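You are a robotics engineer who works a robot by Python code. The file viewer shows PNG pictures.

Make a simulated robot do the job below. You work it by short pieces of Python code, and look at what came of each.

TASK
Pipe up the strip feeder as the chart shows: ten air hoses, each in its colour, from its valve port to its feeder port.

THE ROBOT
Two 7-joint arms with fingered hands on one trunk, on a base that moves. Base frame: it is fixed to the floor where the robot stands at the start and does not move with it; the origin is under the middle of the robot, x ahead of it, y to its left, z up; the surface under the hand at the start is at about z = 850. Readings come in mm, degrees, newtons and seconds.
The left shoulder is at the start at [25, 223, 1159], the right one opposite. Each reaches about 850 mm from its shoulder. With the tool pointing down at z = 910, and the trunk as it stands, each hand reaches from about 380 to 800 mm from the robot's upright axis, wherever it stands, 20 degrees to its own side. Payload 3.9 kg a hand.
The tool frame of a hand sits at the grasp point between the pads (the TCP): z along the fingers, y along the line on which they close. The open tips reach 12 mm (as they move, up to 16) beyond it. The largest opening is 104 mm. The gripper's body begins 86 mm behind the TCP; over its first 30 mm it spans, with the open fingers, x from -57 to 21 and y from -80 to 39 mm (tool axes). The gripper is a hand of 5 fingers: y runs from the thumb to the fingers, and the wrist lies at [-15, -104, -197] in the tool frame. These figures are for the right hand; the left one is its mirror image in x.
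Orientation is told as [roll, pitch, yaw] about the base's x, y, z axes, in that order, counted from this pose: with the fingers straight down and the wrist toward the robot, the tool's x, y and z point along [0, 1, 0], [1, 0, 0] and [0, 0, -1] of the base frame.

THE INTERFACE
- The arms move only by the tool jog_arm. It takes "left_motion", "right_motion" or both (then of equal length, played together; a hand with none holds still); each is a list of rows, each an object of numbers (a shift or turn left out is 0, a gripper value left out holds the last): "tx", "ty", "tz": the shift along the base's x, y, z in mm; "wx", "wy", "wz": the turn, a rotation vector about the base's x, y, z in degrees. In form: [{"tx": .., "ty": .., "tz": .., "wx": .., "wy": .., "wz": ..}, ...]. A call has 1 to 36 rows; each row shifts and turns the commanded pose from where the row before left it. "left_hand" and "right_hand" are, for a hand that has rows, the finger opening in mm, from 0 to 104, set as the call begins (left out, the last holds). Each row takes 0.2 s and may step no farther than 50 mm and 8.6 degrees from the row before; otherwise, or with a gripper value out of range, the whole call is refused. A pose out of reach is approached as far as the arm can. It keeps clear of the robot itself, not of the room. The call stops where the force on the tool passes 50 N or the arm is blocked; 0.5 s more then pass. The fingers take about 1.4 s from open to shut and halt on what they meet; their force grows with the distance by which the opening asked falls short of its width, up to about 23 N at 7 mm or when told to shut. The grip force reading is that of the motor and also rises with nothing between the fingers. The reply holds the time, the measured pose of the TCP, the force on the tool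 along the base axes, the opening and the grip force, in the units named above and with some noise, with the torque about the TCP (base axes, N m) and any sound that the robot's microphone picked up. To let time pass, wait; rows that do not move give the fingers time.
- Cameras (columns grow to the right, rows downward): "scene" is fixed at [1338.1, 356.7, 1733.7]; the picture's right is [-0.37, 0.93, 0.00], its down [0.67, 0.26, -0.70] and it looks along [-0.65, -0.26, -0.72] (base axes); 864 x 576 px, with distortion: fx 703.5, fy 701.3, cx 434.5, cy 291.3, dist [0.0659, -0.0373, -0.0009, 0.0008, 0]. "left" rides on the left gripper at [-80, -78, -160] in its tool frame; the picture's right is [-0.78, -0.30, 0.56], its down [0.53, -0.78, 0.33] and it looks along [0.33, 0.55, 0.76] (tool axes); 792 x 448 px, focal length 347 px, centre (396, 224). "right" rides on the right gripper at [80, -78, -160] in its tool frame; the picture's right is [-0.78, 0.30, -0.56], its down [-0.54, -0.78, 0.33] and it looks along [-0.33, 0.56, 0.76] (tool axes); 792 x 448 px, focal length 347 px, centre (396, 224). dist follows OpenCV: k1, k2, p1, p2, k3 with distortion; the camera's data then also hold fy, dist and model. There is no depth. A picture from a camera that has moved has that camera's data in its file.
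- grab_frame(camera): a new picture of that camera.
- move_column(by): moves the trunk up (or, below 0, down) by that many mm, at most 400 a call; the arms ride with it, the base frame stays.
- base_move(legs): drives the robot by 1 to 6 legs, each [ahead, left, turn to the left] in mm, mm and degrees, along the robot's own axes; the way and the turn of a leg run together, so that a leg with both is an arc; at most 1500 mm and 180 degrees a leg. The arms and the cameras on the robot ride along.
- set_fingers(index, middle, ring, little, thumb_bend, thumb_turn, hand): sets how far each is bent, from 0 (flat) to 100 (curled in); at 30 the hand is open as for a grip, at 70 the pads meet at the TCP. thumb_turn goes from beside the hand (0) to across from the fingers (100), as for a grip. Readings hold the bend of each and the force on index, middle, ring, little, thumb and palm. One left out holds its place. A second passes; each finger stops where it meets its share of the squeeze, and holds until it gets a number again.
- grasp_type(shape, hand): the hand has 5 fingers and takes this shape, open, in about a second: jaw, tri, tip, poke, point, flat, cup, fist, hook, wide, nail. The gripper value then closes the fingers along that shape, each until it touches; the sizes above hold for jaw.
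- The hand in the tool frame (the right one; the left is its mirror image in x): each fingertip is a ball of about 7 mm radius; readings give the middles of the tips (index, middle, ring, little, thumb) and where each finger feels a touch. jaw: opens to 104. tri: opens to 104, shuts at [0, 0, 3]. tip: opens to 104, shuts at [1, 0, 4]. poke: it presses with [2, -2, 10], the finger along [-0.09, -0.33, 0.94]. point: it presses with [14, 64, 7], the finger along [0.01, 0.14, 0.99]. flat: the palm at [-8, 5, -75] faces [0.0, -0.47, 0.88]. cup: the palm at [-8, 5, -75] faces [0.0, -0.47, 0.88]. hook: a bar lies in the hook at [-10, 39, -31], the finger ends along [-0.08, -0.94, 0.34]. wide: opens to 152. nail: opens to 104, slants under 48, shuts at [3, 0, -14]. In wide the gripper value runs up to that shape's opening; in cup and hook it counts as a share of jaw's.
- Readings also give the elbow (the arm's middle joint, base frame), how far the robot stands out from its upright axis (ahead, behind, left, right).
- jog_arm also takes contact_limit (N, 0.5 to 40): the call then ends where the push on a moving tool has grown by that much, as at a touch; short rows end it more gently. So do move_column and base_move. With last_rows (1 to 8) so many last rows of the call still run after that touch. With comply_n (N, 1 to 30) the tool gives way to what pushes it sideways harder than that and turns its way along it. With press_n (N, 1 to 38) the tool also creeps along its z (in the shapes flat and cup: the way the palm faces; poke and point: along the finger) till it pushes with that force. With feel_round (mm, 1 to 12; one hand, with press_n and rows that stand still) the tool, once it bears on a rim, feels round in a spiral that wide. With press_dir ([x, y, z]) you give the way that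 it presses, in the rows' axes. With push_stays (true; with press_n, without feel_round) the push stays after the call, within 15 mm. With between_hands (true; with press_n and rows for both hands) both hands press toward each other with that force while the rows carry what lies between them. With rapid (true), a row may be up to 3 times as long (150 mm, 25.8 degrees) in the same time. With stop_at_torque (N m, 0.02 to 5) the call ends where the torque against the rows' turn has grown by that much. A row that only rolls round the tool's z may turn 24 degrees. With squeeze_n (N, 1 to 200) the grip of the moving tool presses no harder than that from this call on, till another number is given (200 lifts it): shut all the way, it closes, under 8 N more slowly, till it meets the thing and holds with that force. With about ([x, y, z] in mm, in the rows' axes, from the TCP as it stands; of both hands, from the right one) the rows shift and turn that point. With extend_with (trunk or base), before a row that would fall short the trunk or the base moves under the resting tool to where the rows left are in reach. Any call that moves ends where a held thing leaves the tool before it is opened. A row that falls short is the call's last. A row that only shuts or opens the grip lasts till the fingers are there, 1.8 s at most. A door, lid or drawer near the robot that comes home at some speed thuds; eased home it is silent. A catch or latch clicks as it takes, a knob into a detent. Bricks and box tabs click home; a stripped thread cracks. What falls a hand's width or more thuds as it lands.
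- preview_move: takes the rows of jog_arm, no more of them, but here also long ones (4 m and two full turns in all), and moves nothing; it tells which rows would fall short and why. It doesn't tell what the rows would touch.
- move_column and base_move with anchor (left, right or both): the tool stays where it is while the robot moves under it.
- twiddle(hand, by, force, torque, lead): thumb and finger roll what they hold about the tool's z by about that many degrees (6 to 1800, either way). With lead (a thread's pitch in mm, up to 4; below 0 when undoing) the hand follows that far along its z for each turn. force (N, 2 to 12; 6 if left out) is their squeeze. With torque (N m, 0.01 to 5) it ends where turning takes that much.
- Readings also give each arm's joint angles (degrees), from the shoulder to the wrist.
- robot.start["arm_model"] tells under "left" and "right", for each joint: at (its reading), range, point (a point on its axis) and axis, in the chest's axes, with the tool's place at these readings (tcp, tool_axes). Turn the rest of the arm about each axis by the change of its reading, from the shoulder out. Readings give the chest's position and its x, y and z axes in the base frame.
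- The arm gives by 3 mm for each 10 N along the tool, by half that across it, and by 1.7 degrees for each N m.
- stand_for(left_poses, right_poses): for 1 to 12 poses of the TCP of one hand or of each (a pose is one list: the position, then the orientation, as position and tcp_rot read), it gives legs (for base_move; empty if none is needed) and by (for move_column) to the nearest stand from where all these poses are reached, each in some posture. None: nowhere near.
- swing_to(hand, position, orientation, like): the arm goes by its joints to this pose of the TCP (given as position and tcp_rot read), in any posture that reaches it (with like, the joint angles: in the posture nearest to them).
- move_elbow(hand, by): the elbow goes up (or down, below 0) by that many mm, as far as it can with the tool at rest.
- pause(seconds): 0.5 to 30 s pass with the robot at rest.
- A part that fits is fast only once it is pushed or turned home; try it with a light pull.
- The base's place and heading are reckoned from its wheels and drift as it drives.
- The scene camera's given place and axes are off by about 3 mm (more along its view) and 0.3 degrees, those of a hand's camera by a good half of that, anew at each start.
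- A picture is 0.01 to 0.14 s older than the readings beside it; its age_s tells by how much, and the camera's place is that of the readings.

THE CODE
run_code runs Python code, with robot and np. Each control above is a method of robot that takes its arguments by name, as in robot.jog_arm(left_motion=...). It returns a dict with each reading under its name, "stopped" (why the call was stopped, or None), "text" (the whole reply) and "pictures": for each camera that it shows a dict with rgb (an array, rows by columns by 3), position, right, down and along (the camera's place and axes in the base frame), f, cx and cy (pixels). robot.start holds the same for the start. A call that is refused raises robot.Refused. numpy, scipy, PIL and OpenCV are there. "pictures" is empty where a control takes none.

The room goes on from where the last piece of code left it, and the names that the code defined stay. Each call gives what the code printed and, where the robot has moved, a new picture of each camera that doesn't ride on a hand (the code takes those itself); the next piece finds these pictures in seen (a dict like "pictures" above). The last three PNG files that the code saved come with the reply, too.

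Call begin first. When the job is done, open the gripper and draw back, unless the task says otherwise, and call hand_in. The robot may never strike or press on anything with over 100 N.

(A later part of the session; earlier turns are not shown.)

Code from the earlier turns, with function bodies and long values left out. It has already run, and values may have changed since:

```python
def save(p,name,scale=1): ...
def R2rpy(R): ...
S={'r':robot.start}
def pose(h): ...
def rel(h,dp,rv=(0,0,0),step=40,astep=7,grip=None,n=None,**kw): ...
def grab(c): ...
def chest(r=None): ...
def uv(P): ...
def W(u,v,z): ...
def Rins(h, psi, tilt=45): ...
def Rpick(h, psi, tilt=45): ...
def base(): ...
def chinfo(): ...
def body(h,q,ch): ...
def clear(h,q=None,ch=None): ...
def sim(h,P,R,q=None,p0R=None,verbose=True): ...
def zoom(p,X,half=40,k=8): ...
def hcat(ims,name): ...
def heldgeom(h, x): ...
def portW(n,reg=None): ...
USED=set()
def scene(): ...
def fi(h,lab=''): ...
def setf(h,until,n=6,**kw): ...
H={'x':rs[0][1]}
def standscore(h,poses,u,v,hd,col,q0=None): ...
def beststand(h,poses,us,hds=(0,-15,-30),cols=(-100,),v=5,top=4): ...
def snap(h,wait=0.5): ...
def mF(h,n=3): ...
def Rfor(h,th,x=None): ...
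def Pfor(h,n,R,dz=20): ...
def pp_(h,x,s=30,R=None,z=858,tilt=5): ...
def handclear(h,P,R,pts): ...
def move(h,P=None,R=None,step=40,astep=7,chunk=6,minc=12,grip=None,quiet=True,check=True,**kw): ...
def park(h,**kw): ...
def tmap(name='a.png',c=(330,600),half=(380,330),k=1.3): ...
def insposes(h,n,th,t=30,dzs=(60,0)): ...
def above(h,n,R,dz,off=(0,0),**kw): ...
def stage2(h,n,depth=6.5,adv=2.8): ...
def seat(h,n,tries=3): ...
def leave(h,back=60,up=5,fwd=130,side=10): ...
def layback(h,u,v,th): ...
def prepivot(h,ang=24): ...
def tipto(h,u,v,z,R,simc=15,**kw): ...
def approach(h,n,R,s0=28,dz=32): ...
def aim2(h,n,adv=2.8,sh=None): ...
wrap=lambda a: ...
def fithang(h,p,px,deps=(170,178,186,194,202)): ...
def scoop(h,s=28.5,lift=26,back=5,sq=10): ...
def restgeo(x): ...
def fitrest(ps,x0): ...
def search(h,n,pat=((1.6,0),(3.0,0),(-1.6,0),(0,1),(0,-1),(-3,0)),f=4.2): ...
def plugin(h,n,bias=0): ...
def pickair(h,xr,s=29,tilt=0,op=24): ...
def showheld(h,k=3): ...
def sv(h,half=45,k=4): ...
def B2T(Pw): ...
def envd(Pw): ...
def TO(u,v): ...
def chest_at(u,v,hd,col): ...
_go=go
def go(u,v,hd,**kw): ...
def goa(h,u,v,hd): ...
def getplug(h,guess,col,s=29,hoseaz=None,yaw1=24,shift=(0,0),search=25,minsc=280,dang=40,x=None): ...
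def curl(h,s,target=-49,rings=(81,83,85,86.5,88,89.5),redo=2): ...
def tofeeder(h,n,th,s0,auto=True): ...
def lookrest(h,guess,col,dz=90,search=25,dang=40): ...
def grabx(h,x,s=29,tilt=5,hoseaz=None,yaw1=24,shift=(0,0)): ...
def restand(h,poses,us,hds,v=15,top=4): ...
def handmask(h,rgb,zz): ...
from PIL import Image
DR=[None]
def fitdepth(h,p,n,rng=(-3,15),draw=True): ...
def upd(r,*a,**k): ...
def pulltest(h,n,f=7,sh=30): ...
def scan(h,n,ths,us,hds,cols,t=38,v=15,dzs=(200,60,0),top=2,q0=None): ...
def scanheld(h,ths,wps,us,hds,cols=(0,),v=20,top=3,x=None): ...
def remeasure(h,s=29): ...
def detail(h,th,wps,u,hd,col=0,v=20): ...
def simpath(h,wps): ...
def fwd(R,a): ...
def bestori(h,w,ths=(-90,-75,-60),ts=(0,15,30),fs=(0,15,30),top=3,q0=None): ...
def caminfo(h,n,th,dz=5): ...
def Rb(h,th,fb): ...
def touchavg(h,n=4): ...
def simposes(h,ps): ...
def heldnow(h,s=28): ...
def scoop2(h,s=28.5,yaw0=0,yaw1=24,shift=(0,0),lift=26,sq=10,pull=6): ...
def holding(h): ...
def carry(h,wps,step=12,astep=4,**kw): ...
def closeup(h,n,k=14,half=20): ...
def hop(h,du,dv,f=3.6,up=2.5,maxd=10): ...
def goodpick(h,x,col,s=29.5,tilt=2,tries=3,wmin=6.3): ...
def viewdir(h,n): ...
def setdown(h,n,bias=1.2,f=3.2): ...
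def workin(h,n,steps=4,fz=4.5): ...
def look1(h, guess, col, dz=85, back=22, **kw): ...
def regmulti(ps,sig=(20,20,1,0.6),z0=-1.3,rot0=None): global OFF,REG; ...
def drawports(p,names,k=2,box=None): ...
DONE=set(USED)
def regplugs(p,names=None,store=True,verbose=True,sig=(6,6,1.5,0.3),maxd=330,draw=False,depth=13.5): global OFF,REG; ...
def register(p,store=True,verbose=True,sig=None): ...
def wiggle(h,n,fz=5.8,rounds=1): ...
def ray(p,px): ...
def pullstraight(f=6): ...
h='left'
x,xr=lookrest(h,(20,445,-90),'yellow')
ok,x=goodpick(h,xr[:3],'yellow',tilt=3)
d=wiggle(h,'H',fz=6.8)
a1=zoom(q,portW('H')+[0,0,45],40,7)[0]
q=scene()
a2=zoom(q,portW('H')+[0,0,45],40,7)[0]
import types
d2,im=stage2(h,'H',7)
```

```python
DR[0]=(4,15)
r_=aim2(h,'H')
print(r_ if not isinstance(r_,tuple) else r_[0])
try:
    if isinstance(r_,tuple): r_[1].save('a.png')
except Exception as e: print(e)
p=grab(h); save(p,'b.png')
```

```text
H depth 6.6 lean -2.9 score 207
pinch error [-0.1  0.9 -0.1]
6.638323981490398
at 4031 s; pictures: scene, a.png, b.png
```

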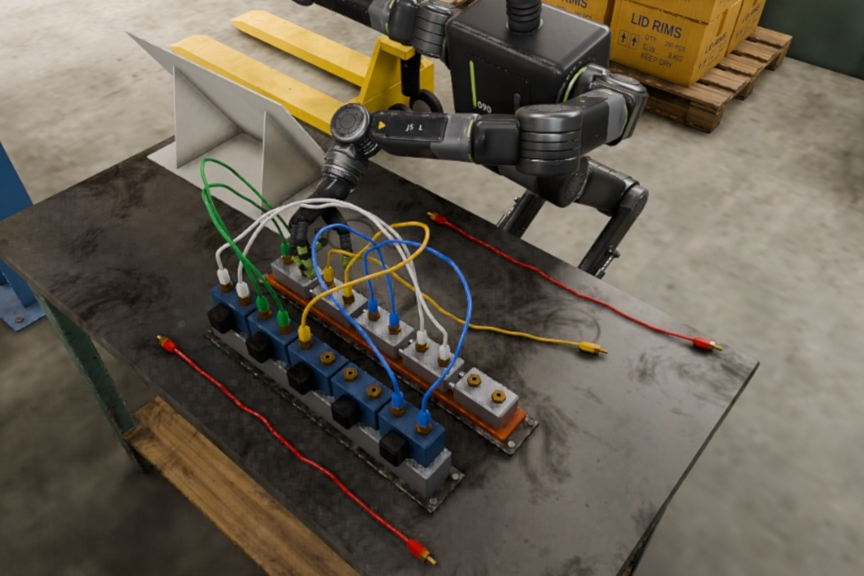

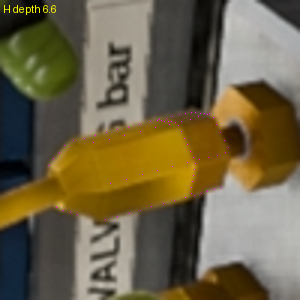

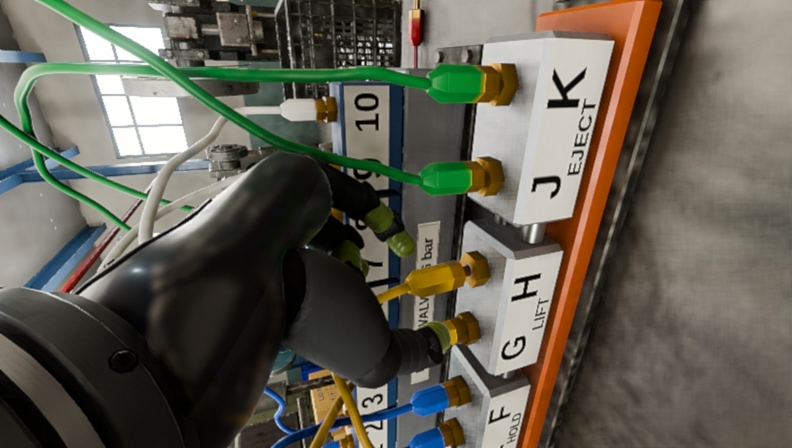

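```python
r_=seat(h,'H')
print(r_ if not isinstance(r_,tuple) else r_[0])
p=grab(h); save(p,'b.png')
```

```text
closed 20.6 [10.0, 0.1, 0.1, 0.0, 13.4, 0.1]
   [sound] ['heard: snap']
['heard: snap']
push 9/2 12/2 14/1 dz -5.4 True
H depth 14.0 lean 0.7 score 216
True
at 4040 s; pictures: scene, b.png
```

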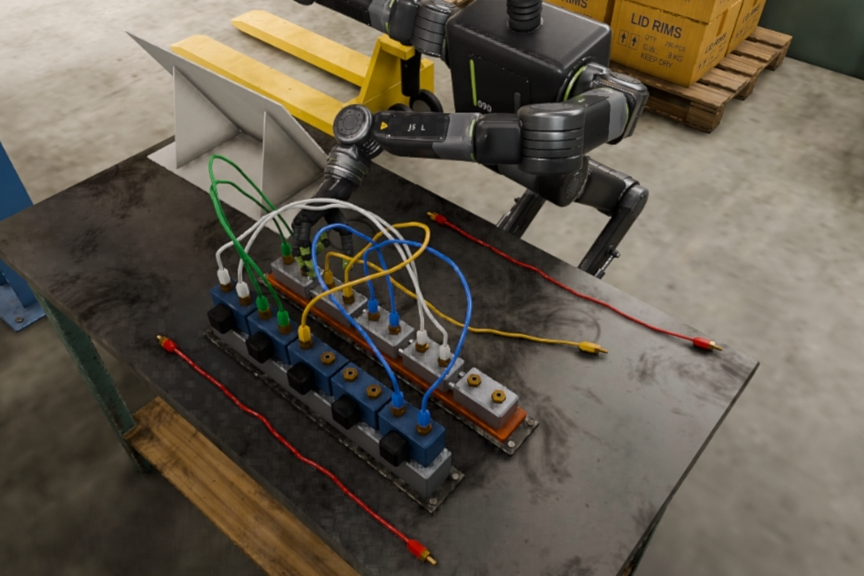

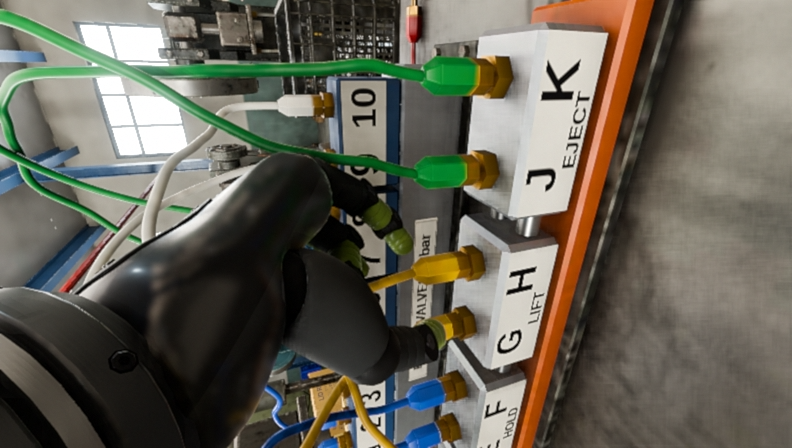

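```python
DR[0]=None; DONE.add('H'); USED.add('H')
r=rel(h,np.array([0,0,10.]),contact_limit=8); print(r['stopped'])
r=upd(robot.set_fingers(ring=50,little=50,hand=h))
r=rel(h,W(-10,-40,35)-W(0,0,0),step=15,contact_limit=8); print(r['stopped'])
P,R=pose(h); print(uv(P),P[2], clear(h))
p=grab(h); save(p,'b.png')
```

```text
None
None
[ 64.  586.5 999.7] 999.7 (70, 'cam', 'chart')
at 4045 s; pictures: scene, b.png
```

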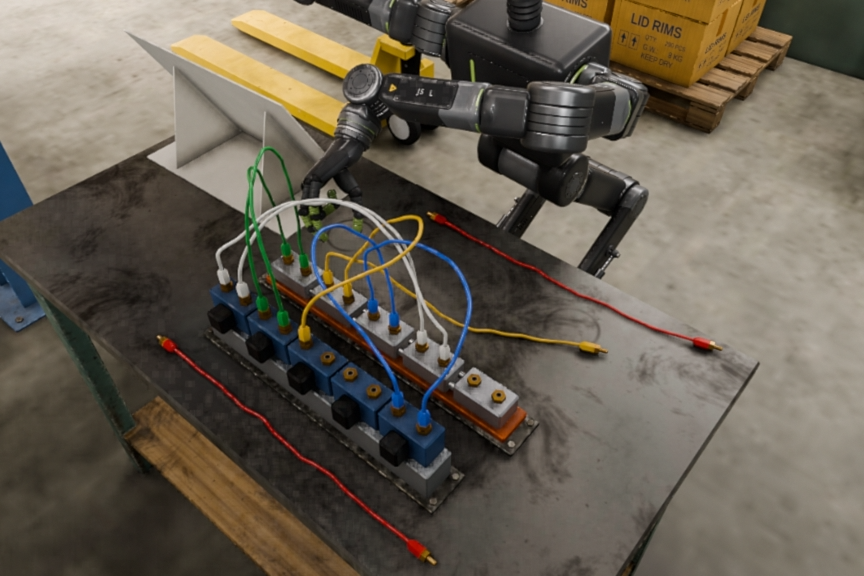

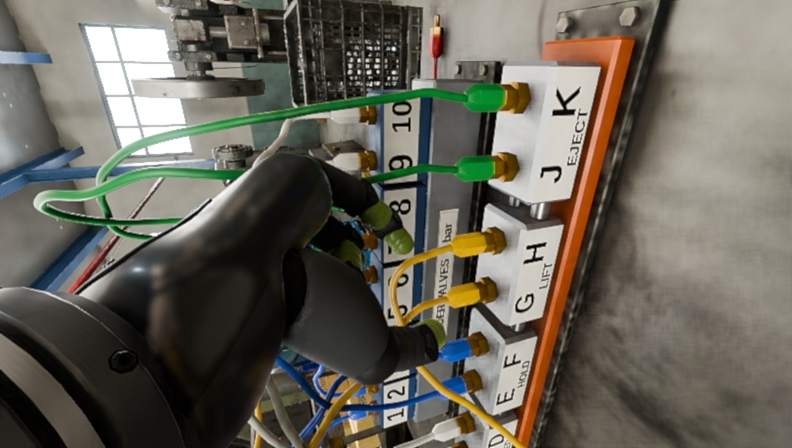

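```python
r=rel(h,W(20,-110,20)-W(0,0,0),step=20,contact_limit=8); print(r['stopped'])
P,R=pose(h); print(uv(P),P[2], clear(h))
r=upd(robot.move_column(by=100)); print(r['stopped'], clear(h), clear('right'))
r=upd(robot.grasp_type(shape='nail',hand=h))
print(park(h))
print(chinfo(), base())
tmap()
```

```text
None
[  82.7  478.  1020.5] 1020.5 (143, 'palm', 'chart')
None (166, 'palm', 'chart') (284, 'palm', 'chart')
None
chest local [ -14.3   -1.8 1158.3] bow 3.0 [-272.0, 119.0] [455.0, 383.0, 618.0, 601.0]
(array([ -14.3,   -1.8, 1158.3]), np.float64(3.0209126662062165)) [  3.8  73.2 -26.1]
at 4056 s; pictures: scene, a.png
```

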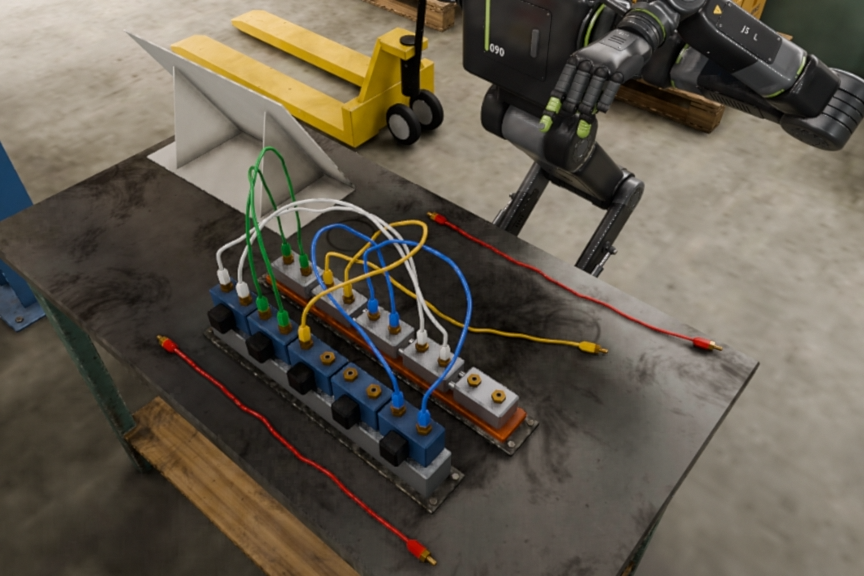

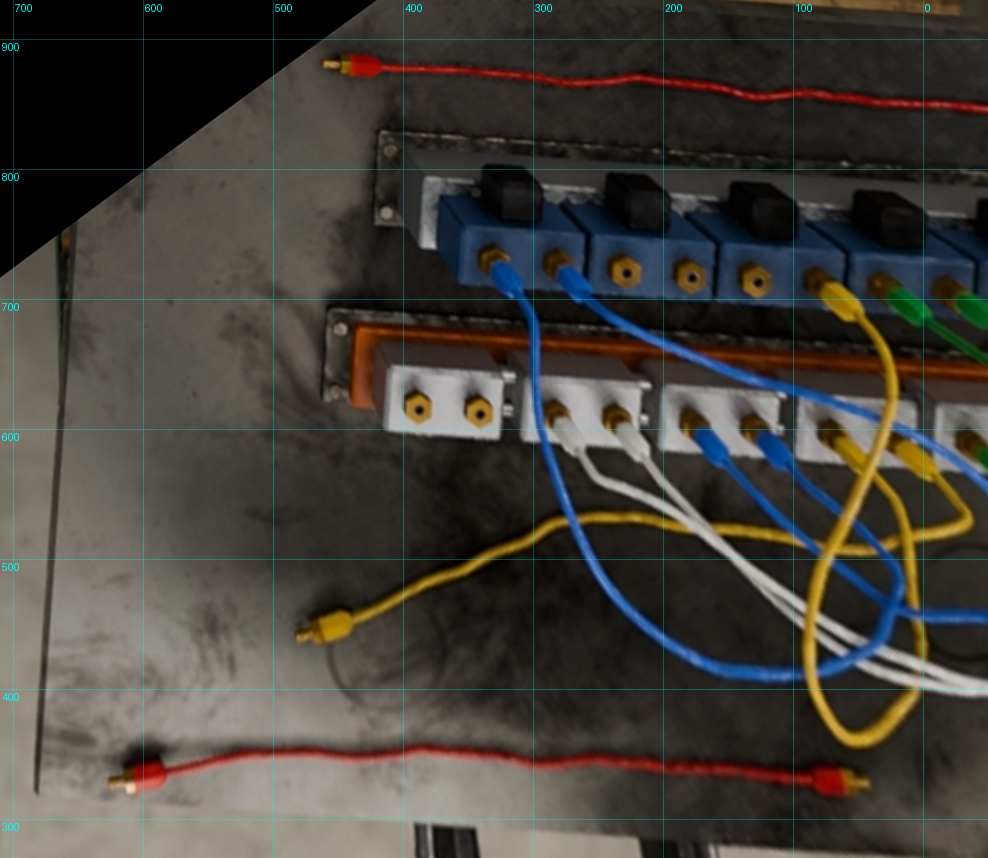

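```python
h='right'
print('x (last)',x, 'xr',xr)
print('tail true',B2T(W(483,440,857)), 'base', base())
g=np.array([483,440,107.])
o=pp_(h,g,29.5,tilt=2); print(type(o), o if not isinstance(o,tuple) else [np.round(a,2) for a in o])
import dis
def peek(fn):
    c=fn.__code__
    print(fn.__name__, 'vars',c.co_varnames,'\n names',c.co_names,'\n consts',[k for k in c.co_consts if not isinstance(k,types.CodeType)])
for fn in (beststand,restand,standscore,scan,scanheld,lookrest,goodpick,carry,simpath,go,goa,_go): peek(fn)
pl=grab('left'); pr=grab('right'); hcat([Image.fromarray(pl['rgb']),Image.fromarray(pr['rgb'])],'a.png')
```

```text
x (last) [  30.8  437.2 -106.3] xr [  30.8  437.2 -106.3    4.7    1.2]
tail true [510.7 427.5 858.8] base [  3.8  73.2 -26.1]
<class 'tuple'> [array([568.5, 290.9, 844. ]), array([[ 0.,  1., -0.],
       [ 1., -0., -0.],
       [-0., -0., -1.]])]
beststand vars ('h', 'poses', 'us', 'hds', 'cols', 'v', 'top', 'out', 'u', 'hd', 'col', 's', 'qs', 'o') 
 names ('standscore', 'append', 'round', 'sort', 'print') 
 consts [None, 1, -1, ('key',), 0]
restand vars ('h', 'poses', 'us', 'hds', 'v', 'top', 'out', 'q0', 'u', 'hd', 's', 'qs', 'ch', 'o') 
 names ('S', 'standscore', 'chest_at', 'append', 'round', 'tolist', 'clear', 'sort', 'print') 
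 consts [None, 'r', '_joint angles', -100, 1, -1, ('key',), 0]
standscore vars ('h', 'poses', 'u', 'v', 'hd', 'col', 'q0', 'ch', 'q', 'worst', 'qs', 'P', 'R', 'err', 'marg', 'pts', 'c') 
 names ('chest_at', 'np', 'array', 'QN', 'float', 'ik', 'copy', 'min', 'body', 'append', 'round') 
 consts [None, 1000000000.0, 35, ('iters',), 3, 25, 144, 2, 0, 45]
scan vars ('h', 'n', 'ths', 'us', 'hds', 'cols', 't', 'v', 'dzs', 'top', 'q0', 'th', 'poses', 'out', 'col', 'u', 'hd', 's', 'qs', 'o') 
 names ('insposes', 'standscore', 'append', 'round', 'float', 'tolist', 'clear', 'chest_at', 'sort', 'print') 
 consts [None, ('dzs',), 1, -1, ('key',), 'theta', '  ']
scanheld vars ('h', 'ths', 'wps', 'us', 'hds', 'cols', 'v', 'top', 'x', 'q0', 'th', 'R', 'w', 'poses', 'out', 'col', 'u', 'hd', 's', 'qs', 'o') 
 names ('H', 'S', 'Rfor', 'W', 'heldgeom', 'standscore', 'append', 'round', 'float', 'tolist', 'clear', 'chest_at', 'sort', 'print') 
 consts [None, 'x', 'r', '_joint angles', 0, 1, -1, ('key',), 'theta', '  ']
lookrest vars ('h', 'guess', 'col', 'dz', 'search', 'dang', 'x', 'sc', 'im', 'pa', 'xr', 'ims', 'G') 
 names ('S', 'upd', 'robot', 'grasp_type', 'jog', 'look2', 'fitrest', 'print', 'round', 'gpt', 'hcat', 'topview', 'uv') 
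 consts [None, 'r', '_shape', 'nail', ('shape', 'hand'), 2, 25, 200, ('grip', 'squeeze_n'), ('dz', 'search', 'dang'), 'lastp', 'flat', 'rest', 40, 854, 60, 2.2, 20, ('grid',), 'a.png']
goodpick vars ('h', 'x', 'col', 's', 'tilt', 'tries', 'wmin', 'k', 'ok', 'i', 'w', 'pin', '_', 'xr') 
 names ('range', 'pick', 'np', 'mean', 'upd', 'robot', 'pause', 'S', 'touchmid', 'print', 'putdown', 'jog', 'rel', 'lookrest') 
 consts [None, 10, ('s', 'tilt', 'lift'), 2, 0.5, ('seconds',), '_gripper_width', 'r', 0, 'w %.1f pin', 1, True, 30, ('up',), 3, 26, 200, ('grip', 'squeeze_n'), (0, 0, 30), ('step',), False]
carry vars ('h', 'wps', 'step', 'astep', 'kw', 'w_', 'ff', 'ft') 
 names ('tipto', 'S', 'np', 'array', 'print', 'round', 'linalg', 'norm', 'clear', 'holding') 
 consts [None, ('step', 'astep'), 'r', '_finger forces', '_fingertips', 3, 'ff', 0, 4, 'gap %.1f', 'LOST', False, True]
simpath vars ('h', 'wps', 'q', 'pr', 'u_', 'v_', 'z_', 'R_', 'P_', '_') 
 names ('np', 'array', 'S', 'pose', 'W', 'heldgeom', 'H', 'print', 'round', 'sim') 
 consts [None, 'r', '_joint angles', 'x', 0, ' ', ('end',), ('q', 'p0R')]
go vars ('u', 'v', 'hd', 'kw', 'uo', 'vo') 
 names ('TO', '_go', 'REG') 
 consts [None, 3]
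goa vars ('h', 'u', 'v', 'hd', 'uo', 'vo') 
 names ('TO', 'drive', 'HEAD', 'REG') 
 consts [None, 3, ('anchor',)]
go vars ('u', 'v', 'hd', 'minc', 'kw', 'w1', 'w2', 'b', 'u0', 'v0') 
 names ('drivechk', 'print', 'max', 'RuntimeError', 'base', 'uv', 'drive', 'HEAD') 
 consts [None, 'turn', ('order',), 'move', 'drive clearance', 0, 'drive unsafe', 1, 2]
at 4058 s; pictures: a.png
```

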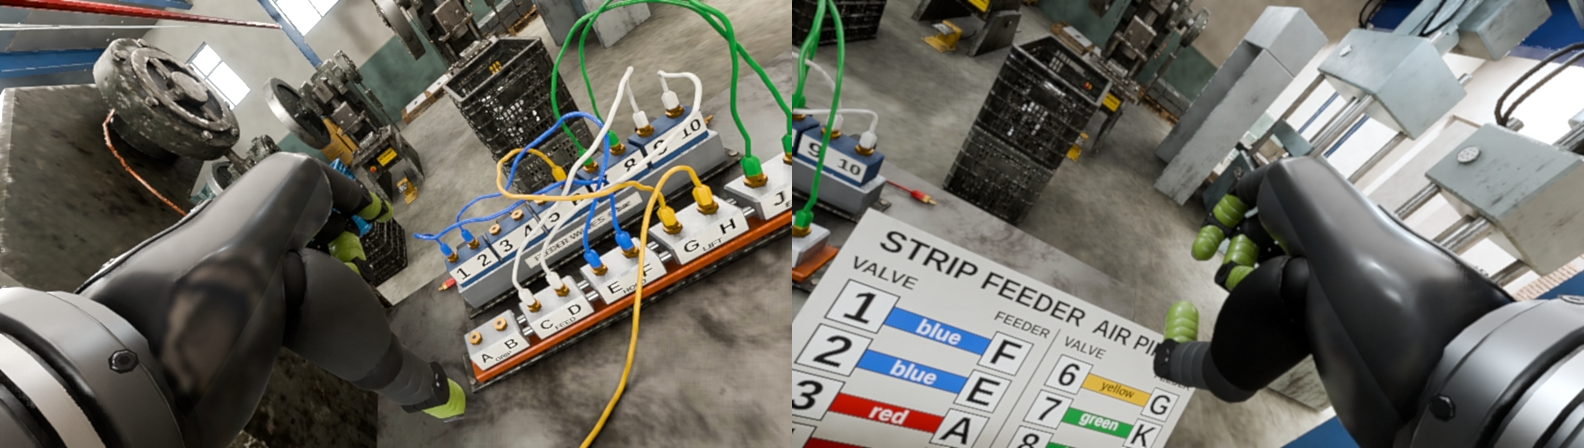

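```python
ps=scene()
print(type(ps))
ia=Image.fromarray(pl['rgb']).crop((400,60,792,400)).resize((1176,1020),Image.LANCZOS); ia.save('a.png')
ib=Image.fromarray(ps['rgb']).crop((190,130,540,450)).resize((1050,960),Image.LANCZOS); ib.save('b.png')
```

```text
<class 'dict'>
at 4060 s; pictures: a.png, b.png
```

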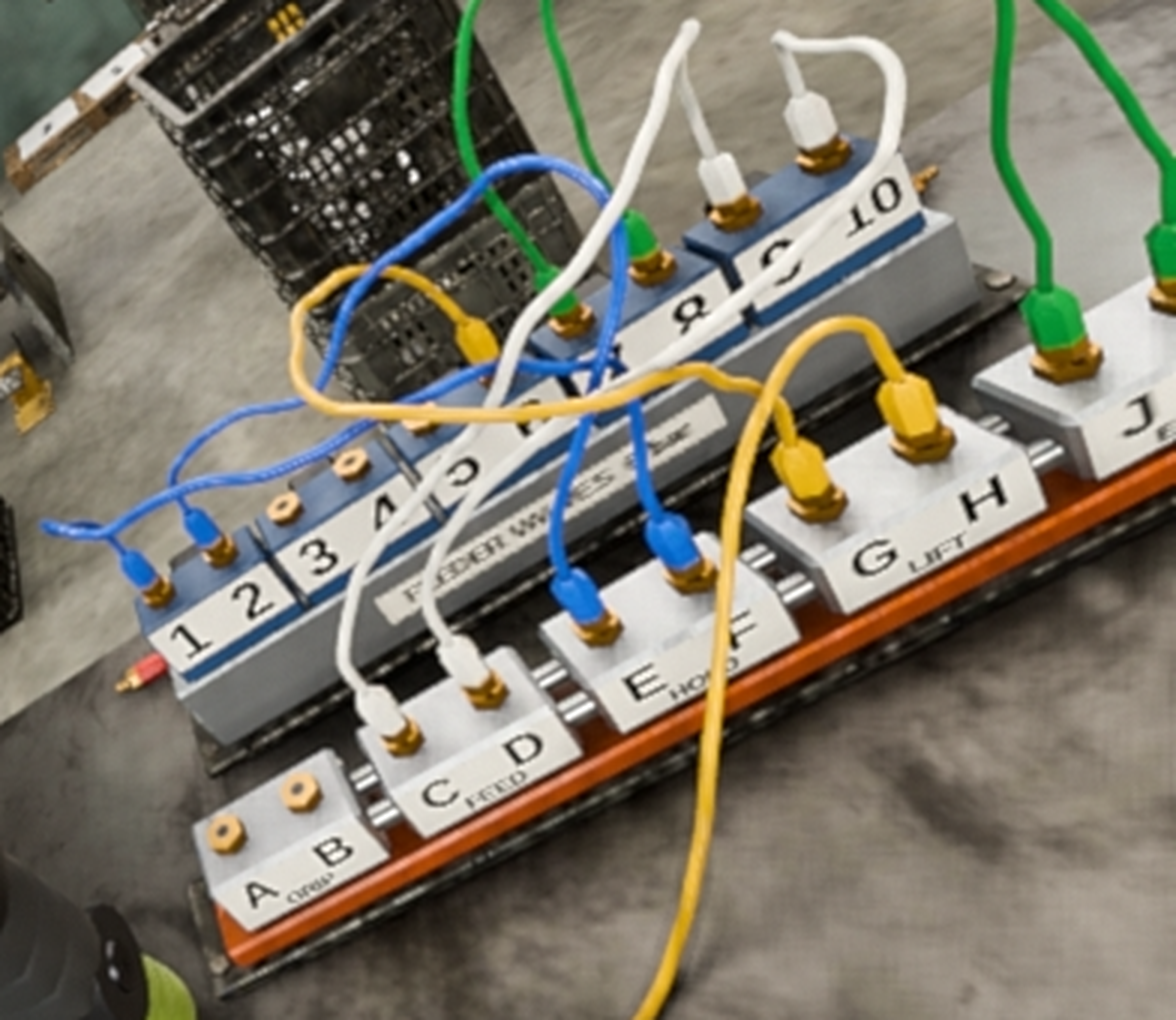

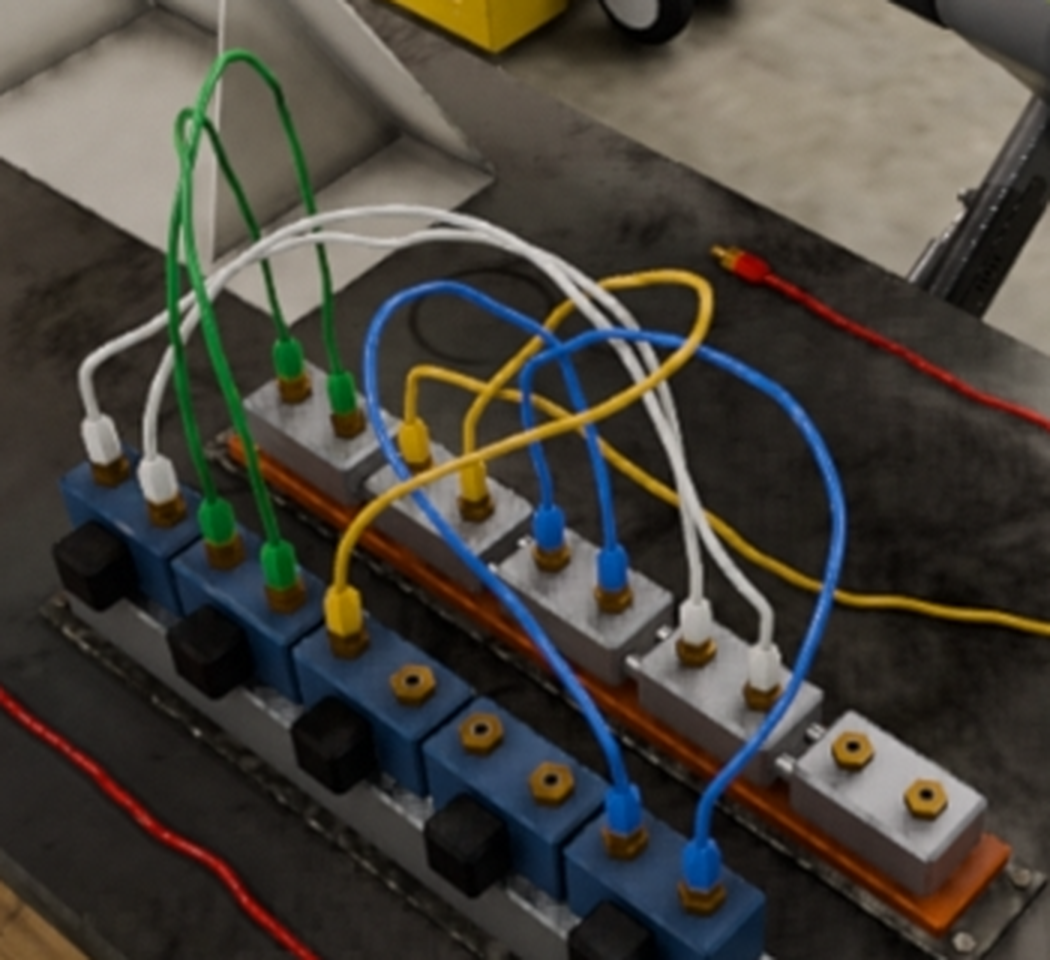

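```python
def dens(pl_,n=200):
    a=np.array(pl_,float); s=np.r_[0,np.cumsum(np.linalg.norm(np.diff(a,axis=0),axis=1))]
    t=np.linspace(0,s[-1],n); return np.c_[np.interp(t,s,a[:,0]),np.interp(t,s,a[:,1])]
def stereo(pa,A,pb,B,n=60):
    A=dens(A,n); B=dens(B,n*3)
    ra=[ray(pa,a) for a in A]; rb=[ray(pb,b) for b in B]
    def od(r,p):
        if isinstance(r,tuple): return np.array(r[0],float),np.array(r[1],float)
        return np.array(p['position'],float),np.array(r,float)
    ra=[od(r,pa) for r in ra]; rb=[od(r,pb) for r in rb]
    C=np.zeros((len(ra),len(rb))); X=np.zeros((len(ra),len(rb),3))
    for i,(o1,d1) in enumerate(ra):
        for j,(o2,d2) in enumerate(rb):
            t=np.linalg.lstsq(np.c_[d1,-d2],o2-o1,rcond=None)[0]
            a=o1+t[0]*d1; b=o2+t[1]*d2; C[i,j]=np.linalg.norm(a-b)**2; X[i,j]=(a+b)/2
    D=np.full(C.shape,1e18); bp=np.zeros(C.shape,int); D[0]=C[0]+np.arange(len(rb))**2*5
    for i in range(1,len(ra)):
        for j in range(len(rb)):
            js=np.arange(max(0,j-14),j+1)
            c=D[i-1,js]+0.05*np.sum((X[i-1,js]-X[i,j])**2,axis=1)
            k=np.argmin(c); D[i,j]=c[k]+C[i,j]; bp[i,j]=js[k]
    j=int(np.argmin(D[-1]+(len(rb)-1-np.arange(len(rb)))**2*5)); out=[];err=[]
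    for i in range(len(ra)-1,-1,-1):
        out.append(X[i,j]); err.append(C[i,j]**.5); j=bp[i,j]
    return np.array(out[::-1]),np.array(err[::-1])
sc_=lambda L:np.array(L)/3+[190,130]; lf_=lambda L:np.array(L)/3+[400,60]
ARC={}
D_={'y6':([(343,590),(348,545),(385,500),(450,465),(520,440),(600,408),(670,368),(706,320),(700,287),(665,275),(610,283),(560,315),(520,360),(480,400),(470,440),(472,470)],[(465,320),(440,295),(400,273),(350,273),(305,305),(297,360),(312,398),(380,412),(480,414),(580,405),(650,382),(695,369),(740,385),(775,400),(790,440)]),
'b2':([(622,790),(605,735),(560,665),(510,595),(450,535),(400,470),(372,400),(372,340),(400,298),(445,287),(490,303),(540,335),(570,370),(595,440),(607,500),(612,550)],[(190,510),(177,480),(190,445),(230,418),(290,403),(320,385),(338,325),(370,275),(430,230),(490,180),(540,162),(590,180),(617,230),(615,310),(598,380),(572,460),(557,520),(562,570)]),
'b1':([(703,840),(710,795),(760,740),(805,670),(832,580),(835,500),(805,425),(750,375),(690,345),(620,335),(560,352),(530,375),(530,430),(545,500)],[(125,550),(110,535),(75,528),(45,525),(75,532),(110,530),(150,500),(200,483),(270,473),(330,450),(400,410),(450,382),(500,368),(570,367),(615,365),(635,410),(640,470),(655,520)]),
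'w9':([(152,460),(150,400),(170,330),(210,280),(280,240),(380,240),(460,238),(540,258),(610,315),(655,390),(678,470),(700,530),(765,600),(765,645)],[(712,155),(690,90),(683,55),(692,25),(680,50),(650,130),(610,220),(560,285),(520,330),(495,400),(440,470),(385,540),(350,600),(345,665),(365,690)])}
for k,(A,B) in D_.items():
    X,e=stereo(ps,sc_(A),pl,lf_(B)); T=np.array([B2T(x_) for x_ in X]); ARC[k]=T
    print(k,'err',e.mean().round(1),e.max().round(1),'len',np.linalg.norm(np.diff(T,axis=0),axis=1).sum().round()); print([tuple(int(v) for v in t) for t in T[::4]])
```

```text
y6 err 0.7 7.4 len 506.0
[(209, 781, 1005), (214, 771, 1035), (236, 762, 1070), (253, 745, 1084), (268, 727, 1093), (279, 704, 1095), (288, 680, 1097), (293, 652, 1096), (292, 626, 1104), (259, 590, 1091), (218, 584, 1067), (194, 597, 1050), (171, 607, 1019), (158, 625, 994), (151, 641, 967)]
b2 err 0.6 3.0 len 495.0
[(383, 781, 1003), (371, 778, 1031), (345, 772, 1042), (311, 760, 1040), (280, 753, 1044), (257, 756, 1061), (230, 753, 1073), (201, 739, 1082), (178, 718, 1093), (162, 680, 1089), (171, 650, 1074), (191, 634, 1055), (214, 628, 1032), (231, 633, 1005), (245, 641, 975)]
b1 err 0.5 2.1 len 492.0
[(427, 780, 1006), (427, 767, 1031), (436, 753, 1055), (438, 735, 1072), (432, 714, 1083), (421, 690, 1090), (402, 663, 1092), (379, 647, 1098), (350, 634, 1100), (311, 620, 1090), (278, 620, 1085), (247, 627, 1077), (215, 635, 1053), (196, 640, 1017), (202, 646, 983)]
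w9 err 0.5 2.5 len 495.0
[(74, 783, 1003), (75, 773, 1041), (78, 756, 1072), (85, 730, 1091), (98, 704, 1102), (121, 681, 1101), (143, 659, 1100), (167, 638, 1097), (195, 623, 1092), (226, 620, 1080), (251, 621, 1060), (276, 630, 1042), (299, 642, 1022), (323, 648, 1003), (346, 642, 979)]
at 4060 s; pictures: none, as the robot has not moved
```

```python
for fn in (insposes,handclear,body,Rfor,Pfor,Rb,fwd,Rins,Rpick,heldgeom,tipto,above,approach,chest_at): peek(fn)
print(H)
for th in (-86,-105,-120,-135):
    ps_=insposes(h,'5',th,t=38,dzs=(0,))
    P,R=ps_[0]
    print(th,'tcp',B2T(P).round(),'cam',B2T(P+R@np.array([80,-78,-160])).round(),'wrist',B2T(P+R@np.array([-15,-104,-197])).round())
```

```text
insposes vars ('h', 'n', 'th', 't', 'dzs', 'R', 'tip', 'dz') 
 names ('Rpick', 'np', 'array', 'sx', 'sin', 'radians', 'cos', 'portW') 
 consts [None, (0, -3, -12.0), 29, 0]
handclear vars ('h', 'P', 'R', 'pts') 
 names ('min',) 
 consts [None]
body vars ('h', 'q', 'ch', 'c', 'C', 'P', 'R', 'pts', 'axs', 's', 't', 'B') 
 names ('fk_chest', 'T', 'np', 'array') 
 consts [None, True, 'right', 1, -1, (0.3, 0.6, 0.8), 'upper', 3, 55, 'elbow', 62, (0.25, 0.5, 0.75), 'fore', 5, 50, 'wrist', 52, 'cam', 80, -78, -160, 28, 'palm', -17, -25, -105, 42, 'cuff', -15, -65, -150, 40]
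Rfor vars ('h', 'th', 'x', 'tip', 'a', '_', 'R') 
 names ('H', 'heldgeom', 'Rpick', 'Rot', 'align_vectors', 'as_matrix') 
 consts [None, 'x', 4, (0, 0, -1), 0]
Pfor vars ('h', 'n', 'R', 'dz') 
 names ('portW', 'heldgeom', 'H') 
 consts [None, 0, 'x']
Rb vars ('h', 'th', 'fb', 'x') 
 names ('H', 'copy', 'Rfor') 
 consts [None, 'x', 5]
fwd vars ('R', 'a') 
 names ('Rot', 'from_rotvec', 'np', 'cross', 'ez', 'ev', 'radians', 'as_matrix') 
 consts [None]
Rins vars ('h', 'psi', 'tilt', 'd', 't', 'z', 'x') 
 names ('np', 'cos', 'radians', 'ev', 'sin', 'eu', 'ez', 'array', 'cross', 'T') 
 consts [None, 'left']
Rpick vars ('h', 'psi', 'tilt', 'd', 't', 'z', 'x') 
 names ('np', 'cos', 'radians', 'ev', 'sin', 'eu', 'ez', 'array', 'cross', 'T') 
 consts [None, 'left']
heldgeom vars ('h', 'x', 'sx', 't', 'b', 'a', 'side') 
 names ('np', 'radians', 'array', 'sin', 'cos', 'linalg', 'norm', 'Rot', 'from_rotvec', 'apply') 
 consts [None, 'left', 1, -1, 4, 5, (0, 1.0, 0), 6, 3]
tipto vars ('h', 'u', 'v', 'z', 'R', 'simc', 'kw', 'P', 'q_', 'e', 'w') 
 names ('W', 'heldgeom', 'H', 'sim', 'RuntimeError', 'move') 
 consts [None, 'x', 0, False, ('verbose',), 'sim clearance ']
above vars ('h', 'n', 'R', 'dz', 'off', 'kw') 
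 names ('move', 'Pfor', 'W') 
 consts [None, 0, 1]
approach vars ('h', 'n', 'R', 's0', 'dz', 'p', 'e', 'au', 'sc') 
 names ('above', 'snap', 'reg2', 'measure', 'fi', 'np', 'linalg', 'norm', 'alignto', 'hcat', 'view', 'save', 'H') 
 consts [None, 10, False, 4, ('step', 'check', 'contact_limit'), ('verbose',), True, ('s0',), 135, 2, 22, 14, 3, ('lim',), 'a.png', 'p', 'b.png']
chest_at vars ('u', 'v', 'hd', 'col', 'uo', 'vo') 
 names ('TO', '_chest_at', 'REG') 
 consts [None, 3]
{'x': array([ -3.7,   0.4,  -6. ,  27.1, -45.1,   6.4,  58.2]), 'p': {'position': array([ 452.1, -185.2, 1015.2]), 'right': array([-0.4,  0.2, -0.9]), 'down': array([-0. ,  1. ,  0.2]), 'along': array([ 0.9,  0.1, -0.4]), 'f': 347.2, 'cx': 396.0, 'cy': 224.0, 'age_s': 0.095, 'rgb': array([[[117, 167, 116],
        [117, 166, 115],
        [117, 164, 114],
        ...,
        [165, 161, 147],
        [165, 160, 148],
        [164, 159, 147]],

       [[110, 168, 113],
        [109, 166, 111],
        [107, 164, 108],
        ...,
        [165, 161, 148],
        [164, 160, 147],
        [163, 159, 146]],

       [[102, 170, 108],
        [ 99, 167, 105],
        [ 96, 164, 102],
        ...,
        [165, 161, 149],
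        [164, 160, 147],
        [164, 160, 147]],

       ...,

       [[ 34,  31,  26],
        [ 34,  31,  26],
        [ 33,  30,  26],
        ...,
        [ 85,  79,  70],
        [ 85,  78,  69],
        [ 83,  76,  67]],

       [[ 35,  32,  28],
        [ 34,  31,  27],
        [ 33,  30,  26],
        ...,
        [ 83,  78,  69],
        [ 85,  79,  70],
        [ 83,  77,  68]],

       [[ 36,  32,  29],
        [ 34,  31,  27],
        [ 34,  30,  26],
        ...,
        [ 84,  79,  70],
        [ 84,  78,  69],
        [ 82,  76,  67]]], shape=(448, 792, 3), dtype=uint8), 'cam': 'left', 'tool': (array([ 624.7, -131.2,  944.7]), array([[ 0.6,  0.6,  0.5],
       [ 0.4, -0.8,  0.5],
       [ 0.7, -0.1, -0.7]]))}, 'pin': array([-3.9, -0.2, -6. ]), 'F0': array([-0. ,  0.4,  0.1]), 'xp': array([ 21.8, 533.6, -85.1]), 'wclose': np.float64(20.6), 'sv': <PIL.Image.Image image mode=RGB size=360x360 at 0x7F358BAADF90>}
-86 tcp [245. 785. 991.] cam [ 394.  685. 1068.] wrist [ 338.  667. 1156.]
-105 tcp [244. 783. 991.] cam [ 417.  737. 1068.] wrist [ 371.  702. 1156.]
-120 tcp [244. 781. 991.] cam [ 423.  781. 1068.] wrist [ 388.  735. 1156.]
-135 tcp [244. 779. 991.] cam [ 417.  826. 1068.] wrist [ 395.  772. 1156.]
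at 4060 s; pictures: none, as the robot has not moved
```

```python
import time
t0=time.time()
scan(h,'5',ths=(-105,-120,-135),us=(400,550,700,850),hds=(15,40,65),cols=(0,),t=38,v=15,dzs=(160,0),top=3)
print(time.time()-t0)
```

```text
theta -105
   (15.5, 400, 40, 0, [107.0, 58.0, -114.0, 70.0, -129.0, 92.0, -129.0], (71, 'cam', 'valves'))
   (14.2, 550, 65, 0, [14.0, 127.0, -72.0, 87.0, -106.0, 46.0, -120.0], (68, 'cam', 'valves'))
   (13.0, 550, 40, 0, [102.0, 78.0, -103.0, 75.0, -138.0, 86.0, -142.0], (66, 'cam', 'valves'))
theta -120
   (18.2, 550, 65, 0, [10.0, 122.0, -65.0, 78.0, -97.0, 59.0, -119.0], (67, 'cam', 'valves'))
   (14.4, 550, 40, 0, [106.0, 70.0, -110.0, 63.0, -133.0, 92.0, -134.0], (73, 'cam', 'valves'))
   (12.6, 700, 65, 0, [25.0, 119.0, -91.0, 62.0, -89.0, 44.0, -137.0], (64, 'cam', 'valves'))
theta -135
   (24.0, 550, 65, 0, [2.0, 117.0, -58.0, 66.0, -88.0, 71.0, -118.0], (65, 'cam', 'valves'))
   (11.5, 700, 65, 0, [25.0, 112.0, -86.0, 48.0, -85.0, 59.0, -136.0], (71, 'cam', 'valves'))
   (9.5, 550, 40, 0, [104.0, 61.0, -114.0, 47.0, -126.0, 97.0, -128.0], (68, 'cam', 'valves'))
1.24955153465271
at 4060 s; pictures: none, as the robot has not moved
```

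```python
print([ (j['range']) for j in robot.start['arm_model']['right']['joints']] if isinstance(robot.start['arm_model']['right'],dict) and 'joints' in robot.start['arm_model']['right'] else robot.start['arm_model']['right'])
print('q now',S['r']['right_joint angles'])
poses=[]
for th,dzs in ((-102,(190,)),(-102,(20,)),(-86,(0,)),(-125,(0,))): poses+=insposes(h,'5',th,t=38,dzs=dzs)
beststand(h,poses,us=(350,425,500,575,650),hds=(30,45,60,75),cols=(-50,0,60),v=15,top=8)
Pp,Rp=pp_(h,g,29.5,tilt=2)
print(Pp,Rp, R2rpy(Rp))
```

```text
{'at': [113.17, 39.99, -84.31, 114.95, -103.7, 90.71, -105.69], 'range': [[-66.0, 170.0], [-23.0, 147.0], [-147.0, 147.0], [2.0, 144.0], [-164.0, 164.0], [-115.0, 115.0], [-172.0, 172.0]], 'point': [[38.8, -154.3, 0.5], [38.8, -223.9, 0.4], [108.0, -287.0, 30.1], [280.5, -419.2, 106.1], [317.3, -331.3, 132.3], [358.5, -133.5, 170.3], [393.8, -133.4, 128.1]], 'axis': [[0.0, -1.0, -0.0007], [0.3943, 0.0007, -0.919], [0.7041, -0.6428, 0.3017], [-0.4509, -0.0766, 0.8893], [0.2004, 0.9622, 0.1845], [-0.7383, 0.2721, -0.6172], [0.6415, 0.0006, -0.7671]], 'slides': [False, False, False, False, False, False, False], 'tcp': [472.8, -118.3, -21.4], 'tool_axes': [[0.0009, 1.0, 0.0015], [0.9987, -0.001, 0.0507], [0.0507, 0.0015, -0.9987]]}
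q now [100.6, 68.1, -33.2, 119.7, -106.7, 98.5, -140.0]
(np.float64(17.8), 500, 60, 0, array([ -11.,  121.,  -38.,   75.,  -93.,   70., -115.]))
(np.float64(17.8), 500, 60, 60, array([ -11.,  121.,  -38.,   75.,  -93.,   70., -115.]))
(np.float64(15.9), 575, 60, 0, array([  -5.,  121.,  -53.,   72.,  -90.,   60., -120.]))
(np.float64(15.9), 575, 60, 60, array([  -5.,  121.,  -53.,   72.,  -90.,   60., -120.]))
(np.float64(14.9), 500, 30, 0, array([ 101.,   42., -115.,   42., -122.,   91., -132.]))
(np.float64(14.9), 500, 30, 60, array([ 101.,   42., -115.,   42., -122.,   91., -132.]))
(np.float64(14.4), 350, 75, 0, array([  -4.,  123.,  -49.,   78.,  -86.,   75., -108.]))
(np.float64(14.4), 350, 75, 60, array([  -4.,  123.,  -49.,   78.,  -86.,   75., -108.]))
[568.5 290.9 844. ] [[ 0.  1. -0.]
 [ 1. -0. -0.]
 [-0. -0. -1.]] [-2.   0.  -1.3]
at 4060 s; pictures: none, as the robot has not moved
```

```python
q0=np.array(S['r']['right_joint angles'])
pk=[(Pp+np.array([0,0,90]),Rp),(Pp,Rp),(Pp+np.array([0,0,30]),Rpick(h,-73-24,5)),(Pp+np.array([0,0,30]),Rpick(h,-73+24,5)),(W(400,480,1020),Rpick(h,-85,25))]
for v_ in (15,-60):
    print('v',v_); restand(h,pk,us=(300,375,450,525),hds=(15,30,40),v=v_,top=4)
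print('valve')
restand(h,poses,us=(400,450,500,550),hds=(25,32,40,47),v=15,top=6)
```

```text
v 15
(np.float64(18.0), 300, 15, [140.0, -0.0, -106.0, 90.0, -87.0, 97.0, -101.0], (220, 'upper', 'table'))
(np.float64(18.0), 375, 15, [142.0, 12.0, -107.0, 105.0, -89.0, 97.0, -99.0], (221, 'upper', 'table'))
(np.float64(13.9), 300, 30, [144.0, 15.0, -112.0, 103.0, -85.0, 101.0, -93.0], (214, 'upper', 'table'))
(np.float64(10.3), 450, 15, [143.0, 26.0, -106.0, 117.0, -91.0, 99.0, -100.0], (218, 'upper', 'table'))
v -60
(np.float64(20.4), 375, 15, [137.0, 14.0, -108.0, 93.0, -96.0, 95.0, -110.0], (231, 'palm', 'feeder'))
(np.float64(20.2), 300, 15, [134.0, 1.0, -108.0, 78.0, -95.0, 95.0, -112.0], (225, 'palm', 'feeder'))
(np.float64(19.2), 450, 15, [138.0, 27.0, -108.0, 105.0, -99.0, 96.0, -111.0], (228, 'palm', 'feeder'))
(np.float64(15.8), 525, 15, [138.0, 41.0, -106.0, 114.0, -103.0, 98.0, -116.0], (230, 'palm', 'feeder'))
valve
(np.float64(8.4), 400, 32, [122.0, 37.0, -120.0, 47.0, -116.0, 104.0, -131.0], (71, 'cam', 'valves'))
(np.float64(6.5), 400, 40, [127.0, 52.0, -121.0, 59.0, -121.0, 109.0, -129.0], (65, 'cam', 'valves'))
(np.float64(6.4), 450, 32, [124.0, 44.0, -119.0, 53.0, -119.0, 103.0, -133.0], (73, 'cam', 'valves'))
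(np.float64(6.2), 450, 40, [129.0, 59.0, -119.0, 63.0, -126.0, 108.0, -132.0], (71, 'cam', 'valves'))
(np.float64(3.0), 500, 32, [125.0, 51.0, -118.0, 56.0, -123.0, 102.0, -136.0], (68, 'cam', 'valves'))
(np.float64(2.7), 450, 25, [119.0, 30.0, -117.0, 40.0, -117.0, 100.0, -137.0], (72, 'cam', 'valves'))
at 4060 s; pictures: none, as the robot has not moved
```

```python
for c_ in (60,0,-100,-200):
    ch=chest_at(450,15,30,c_); print(c_, [np.round(a,2) for a in ch][0])
print(chest()[0])
go(400,-40,22)
print(base(), chinfo())
```

```text
60 [ 150.7  419.7 1160.8]
0 [ 150.7  419.7 1160.8]
-100 [ 183.6  424.1 1056.2]
-200 [234.8 431.  941.4]
[  -9.8   77.9 1158.3]
drive clearance (140, 'right', 'elbow', 'chart') (183, 'right', 'elbow', 'chart')
base u,v [404.9 -33. ] head -0.2
chest local [ -14.1    1.  1157.2] bow 3.0 [-272.0, 119.0] [457.0, 383.0, 618.0, 601.0]
[ 95.5 394.9  -0.2] (array([ -14.1,    1. , 1157.2]), np.float64(2.986623111897279))
at 4066 s; pictures: scene
```

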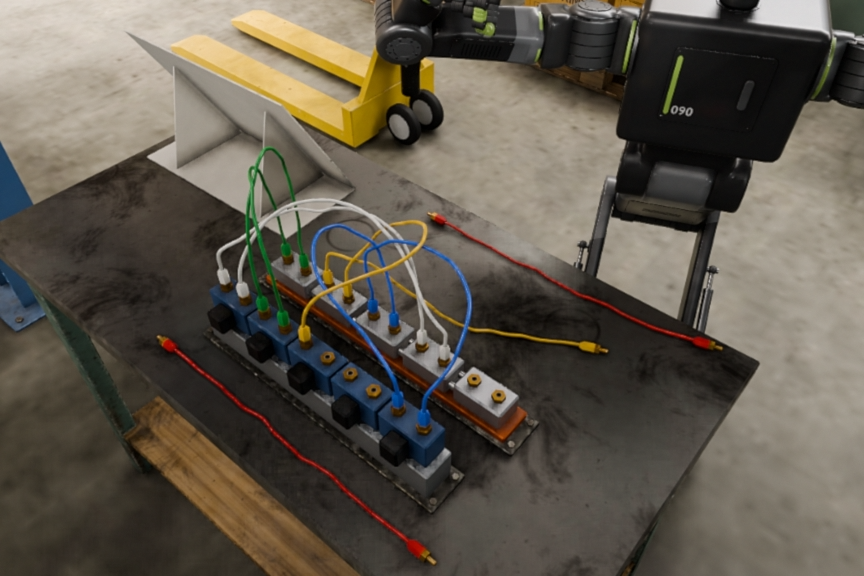

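```python
Pp,Rp=pp_(h,g,29.5,tilt=2)
print(sim(h,Pp+np.array([0,0,200]),Rp))
move(h,Pp+np.array([0,0,200]),Rp)
x,xr=lookrest(h,g,'yellow')
print(x,xr,S['r']['right_joint angles'])
```

```text
sim err 0 marg 17 (182, 'elbow', 'chart') [ 109.   37.  -93.  115. -112.   86. -100.]
(array([ 109.5,   36.7,  -92.9,  115.3, -111.8,   86. ,  -99.9]), np.float64(2.6812987050722663e-13), (182, 'elbow', 'chart'))
[(213, [481.0, 440.0, 102.0, 20.0, 8.0]), (213, [481.0, 440.0, 102.0, 20.0, 8.0]), (213, [481.0, 440.0, 102.0, 20.0, 8.0])]
flat [481.8 438.5 107.1] 861 rest [481.3 439.9 102.3  19.7   7.7]
[481.8 438.5 107.1] [481.3 439.9 102.3  19.7   7.7] [79.2, 41.1, -75.1, 114.9, -132.3, 88.1, -108.9]
at 4075 s; pictures: scene, a.png
```

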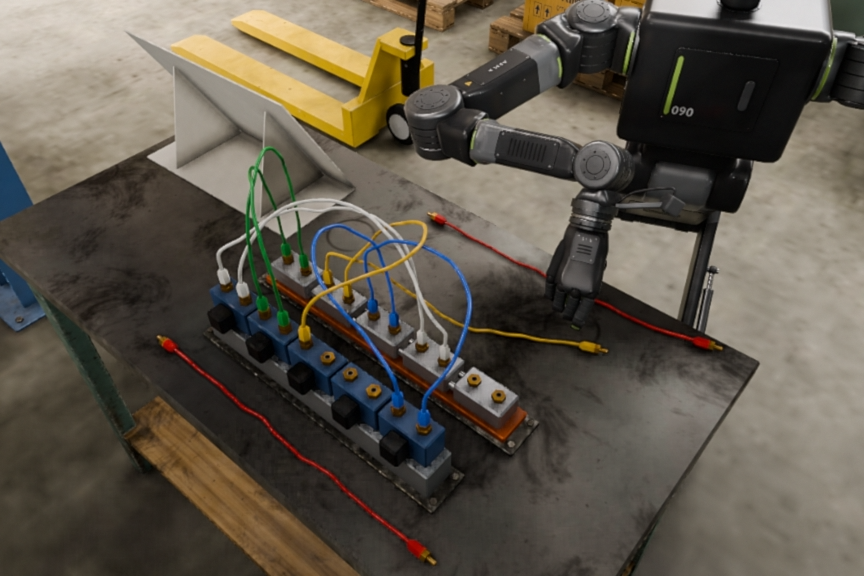

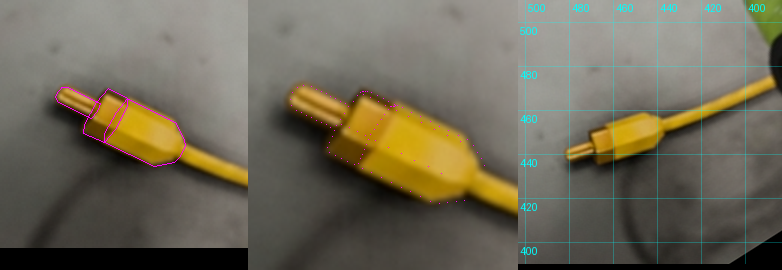

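```python
ok,x=goodpick(h,(x+xr[:3])/2,'yellow',tilt=2)
print(ok,x)
p=grab(h); save(p,'b.png')
```

```text
idx [  4.    8.8 -13.1] mid [ -7.8  -1.9 -57.9] thumb [  2.5 -15.1 -15.1] touch [[2.1, 4.5, -10.8], None, None, None, [2.0, -8.3, -11.3]] ff [20.1, 0.0, 0.0, 0.1, 20.8, 0.0] w 6.2 F [-0.3, 0.1, -0.5] pos [452.9 449.3 851. ]
w 6.2 pin [ 2.1 -2.1 -9.9]
STOPPED: stopped in row 4 (right hand): the force on the tool changed by as much as was asked; the commanded pose now lies on the row's line, as far along as the tool got
[(213, [482.0, 436.0, 104.0, 16.0, 9.0]), (213, [482.0, 436.0, 104.0, 16.0, 9.0]), (213, [482.0, 436.0, 104.0, 16.0, 9.0])]
flat [482.1 435.4 107.1] 865 rest [481.9 436.4 103.7  15.6   9.2]
  idx [  2.8  10.  -12.8] mid [ -7.8  -2.1 -58.5] thumb [  1.7 -13.7 -15.1] touch [[2.1, 6.4, -12.8], None, None, None, [3.0, -8.8, -14.4]] ff [20.0, 0.0, 0.0, 0.0, 20.0, 0.2] w 7.4 F [0.3, -0.8, -0.2] pos [450.6 442.5 852. ]
w 7.4 pin [  2.4  -1.1 -13.6]
True [481.9 436.4 103.7]
at 4112 s; pictures: scene, a.png, b.png
```

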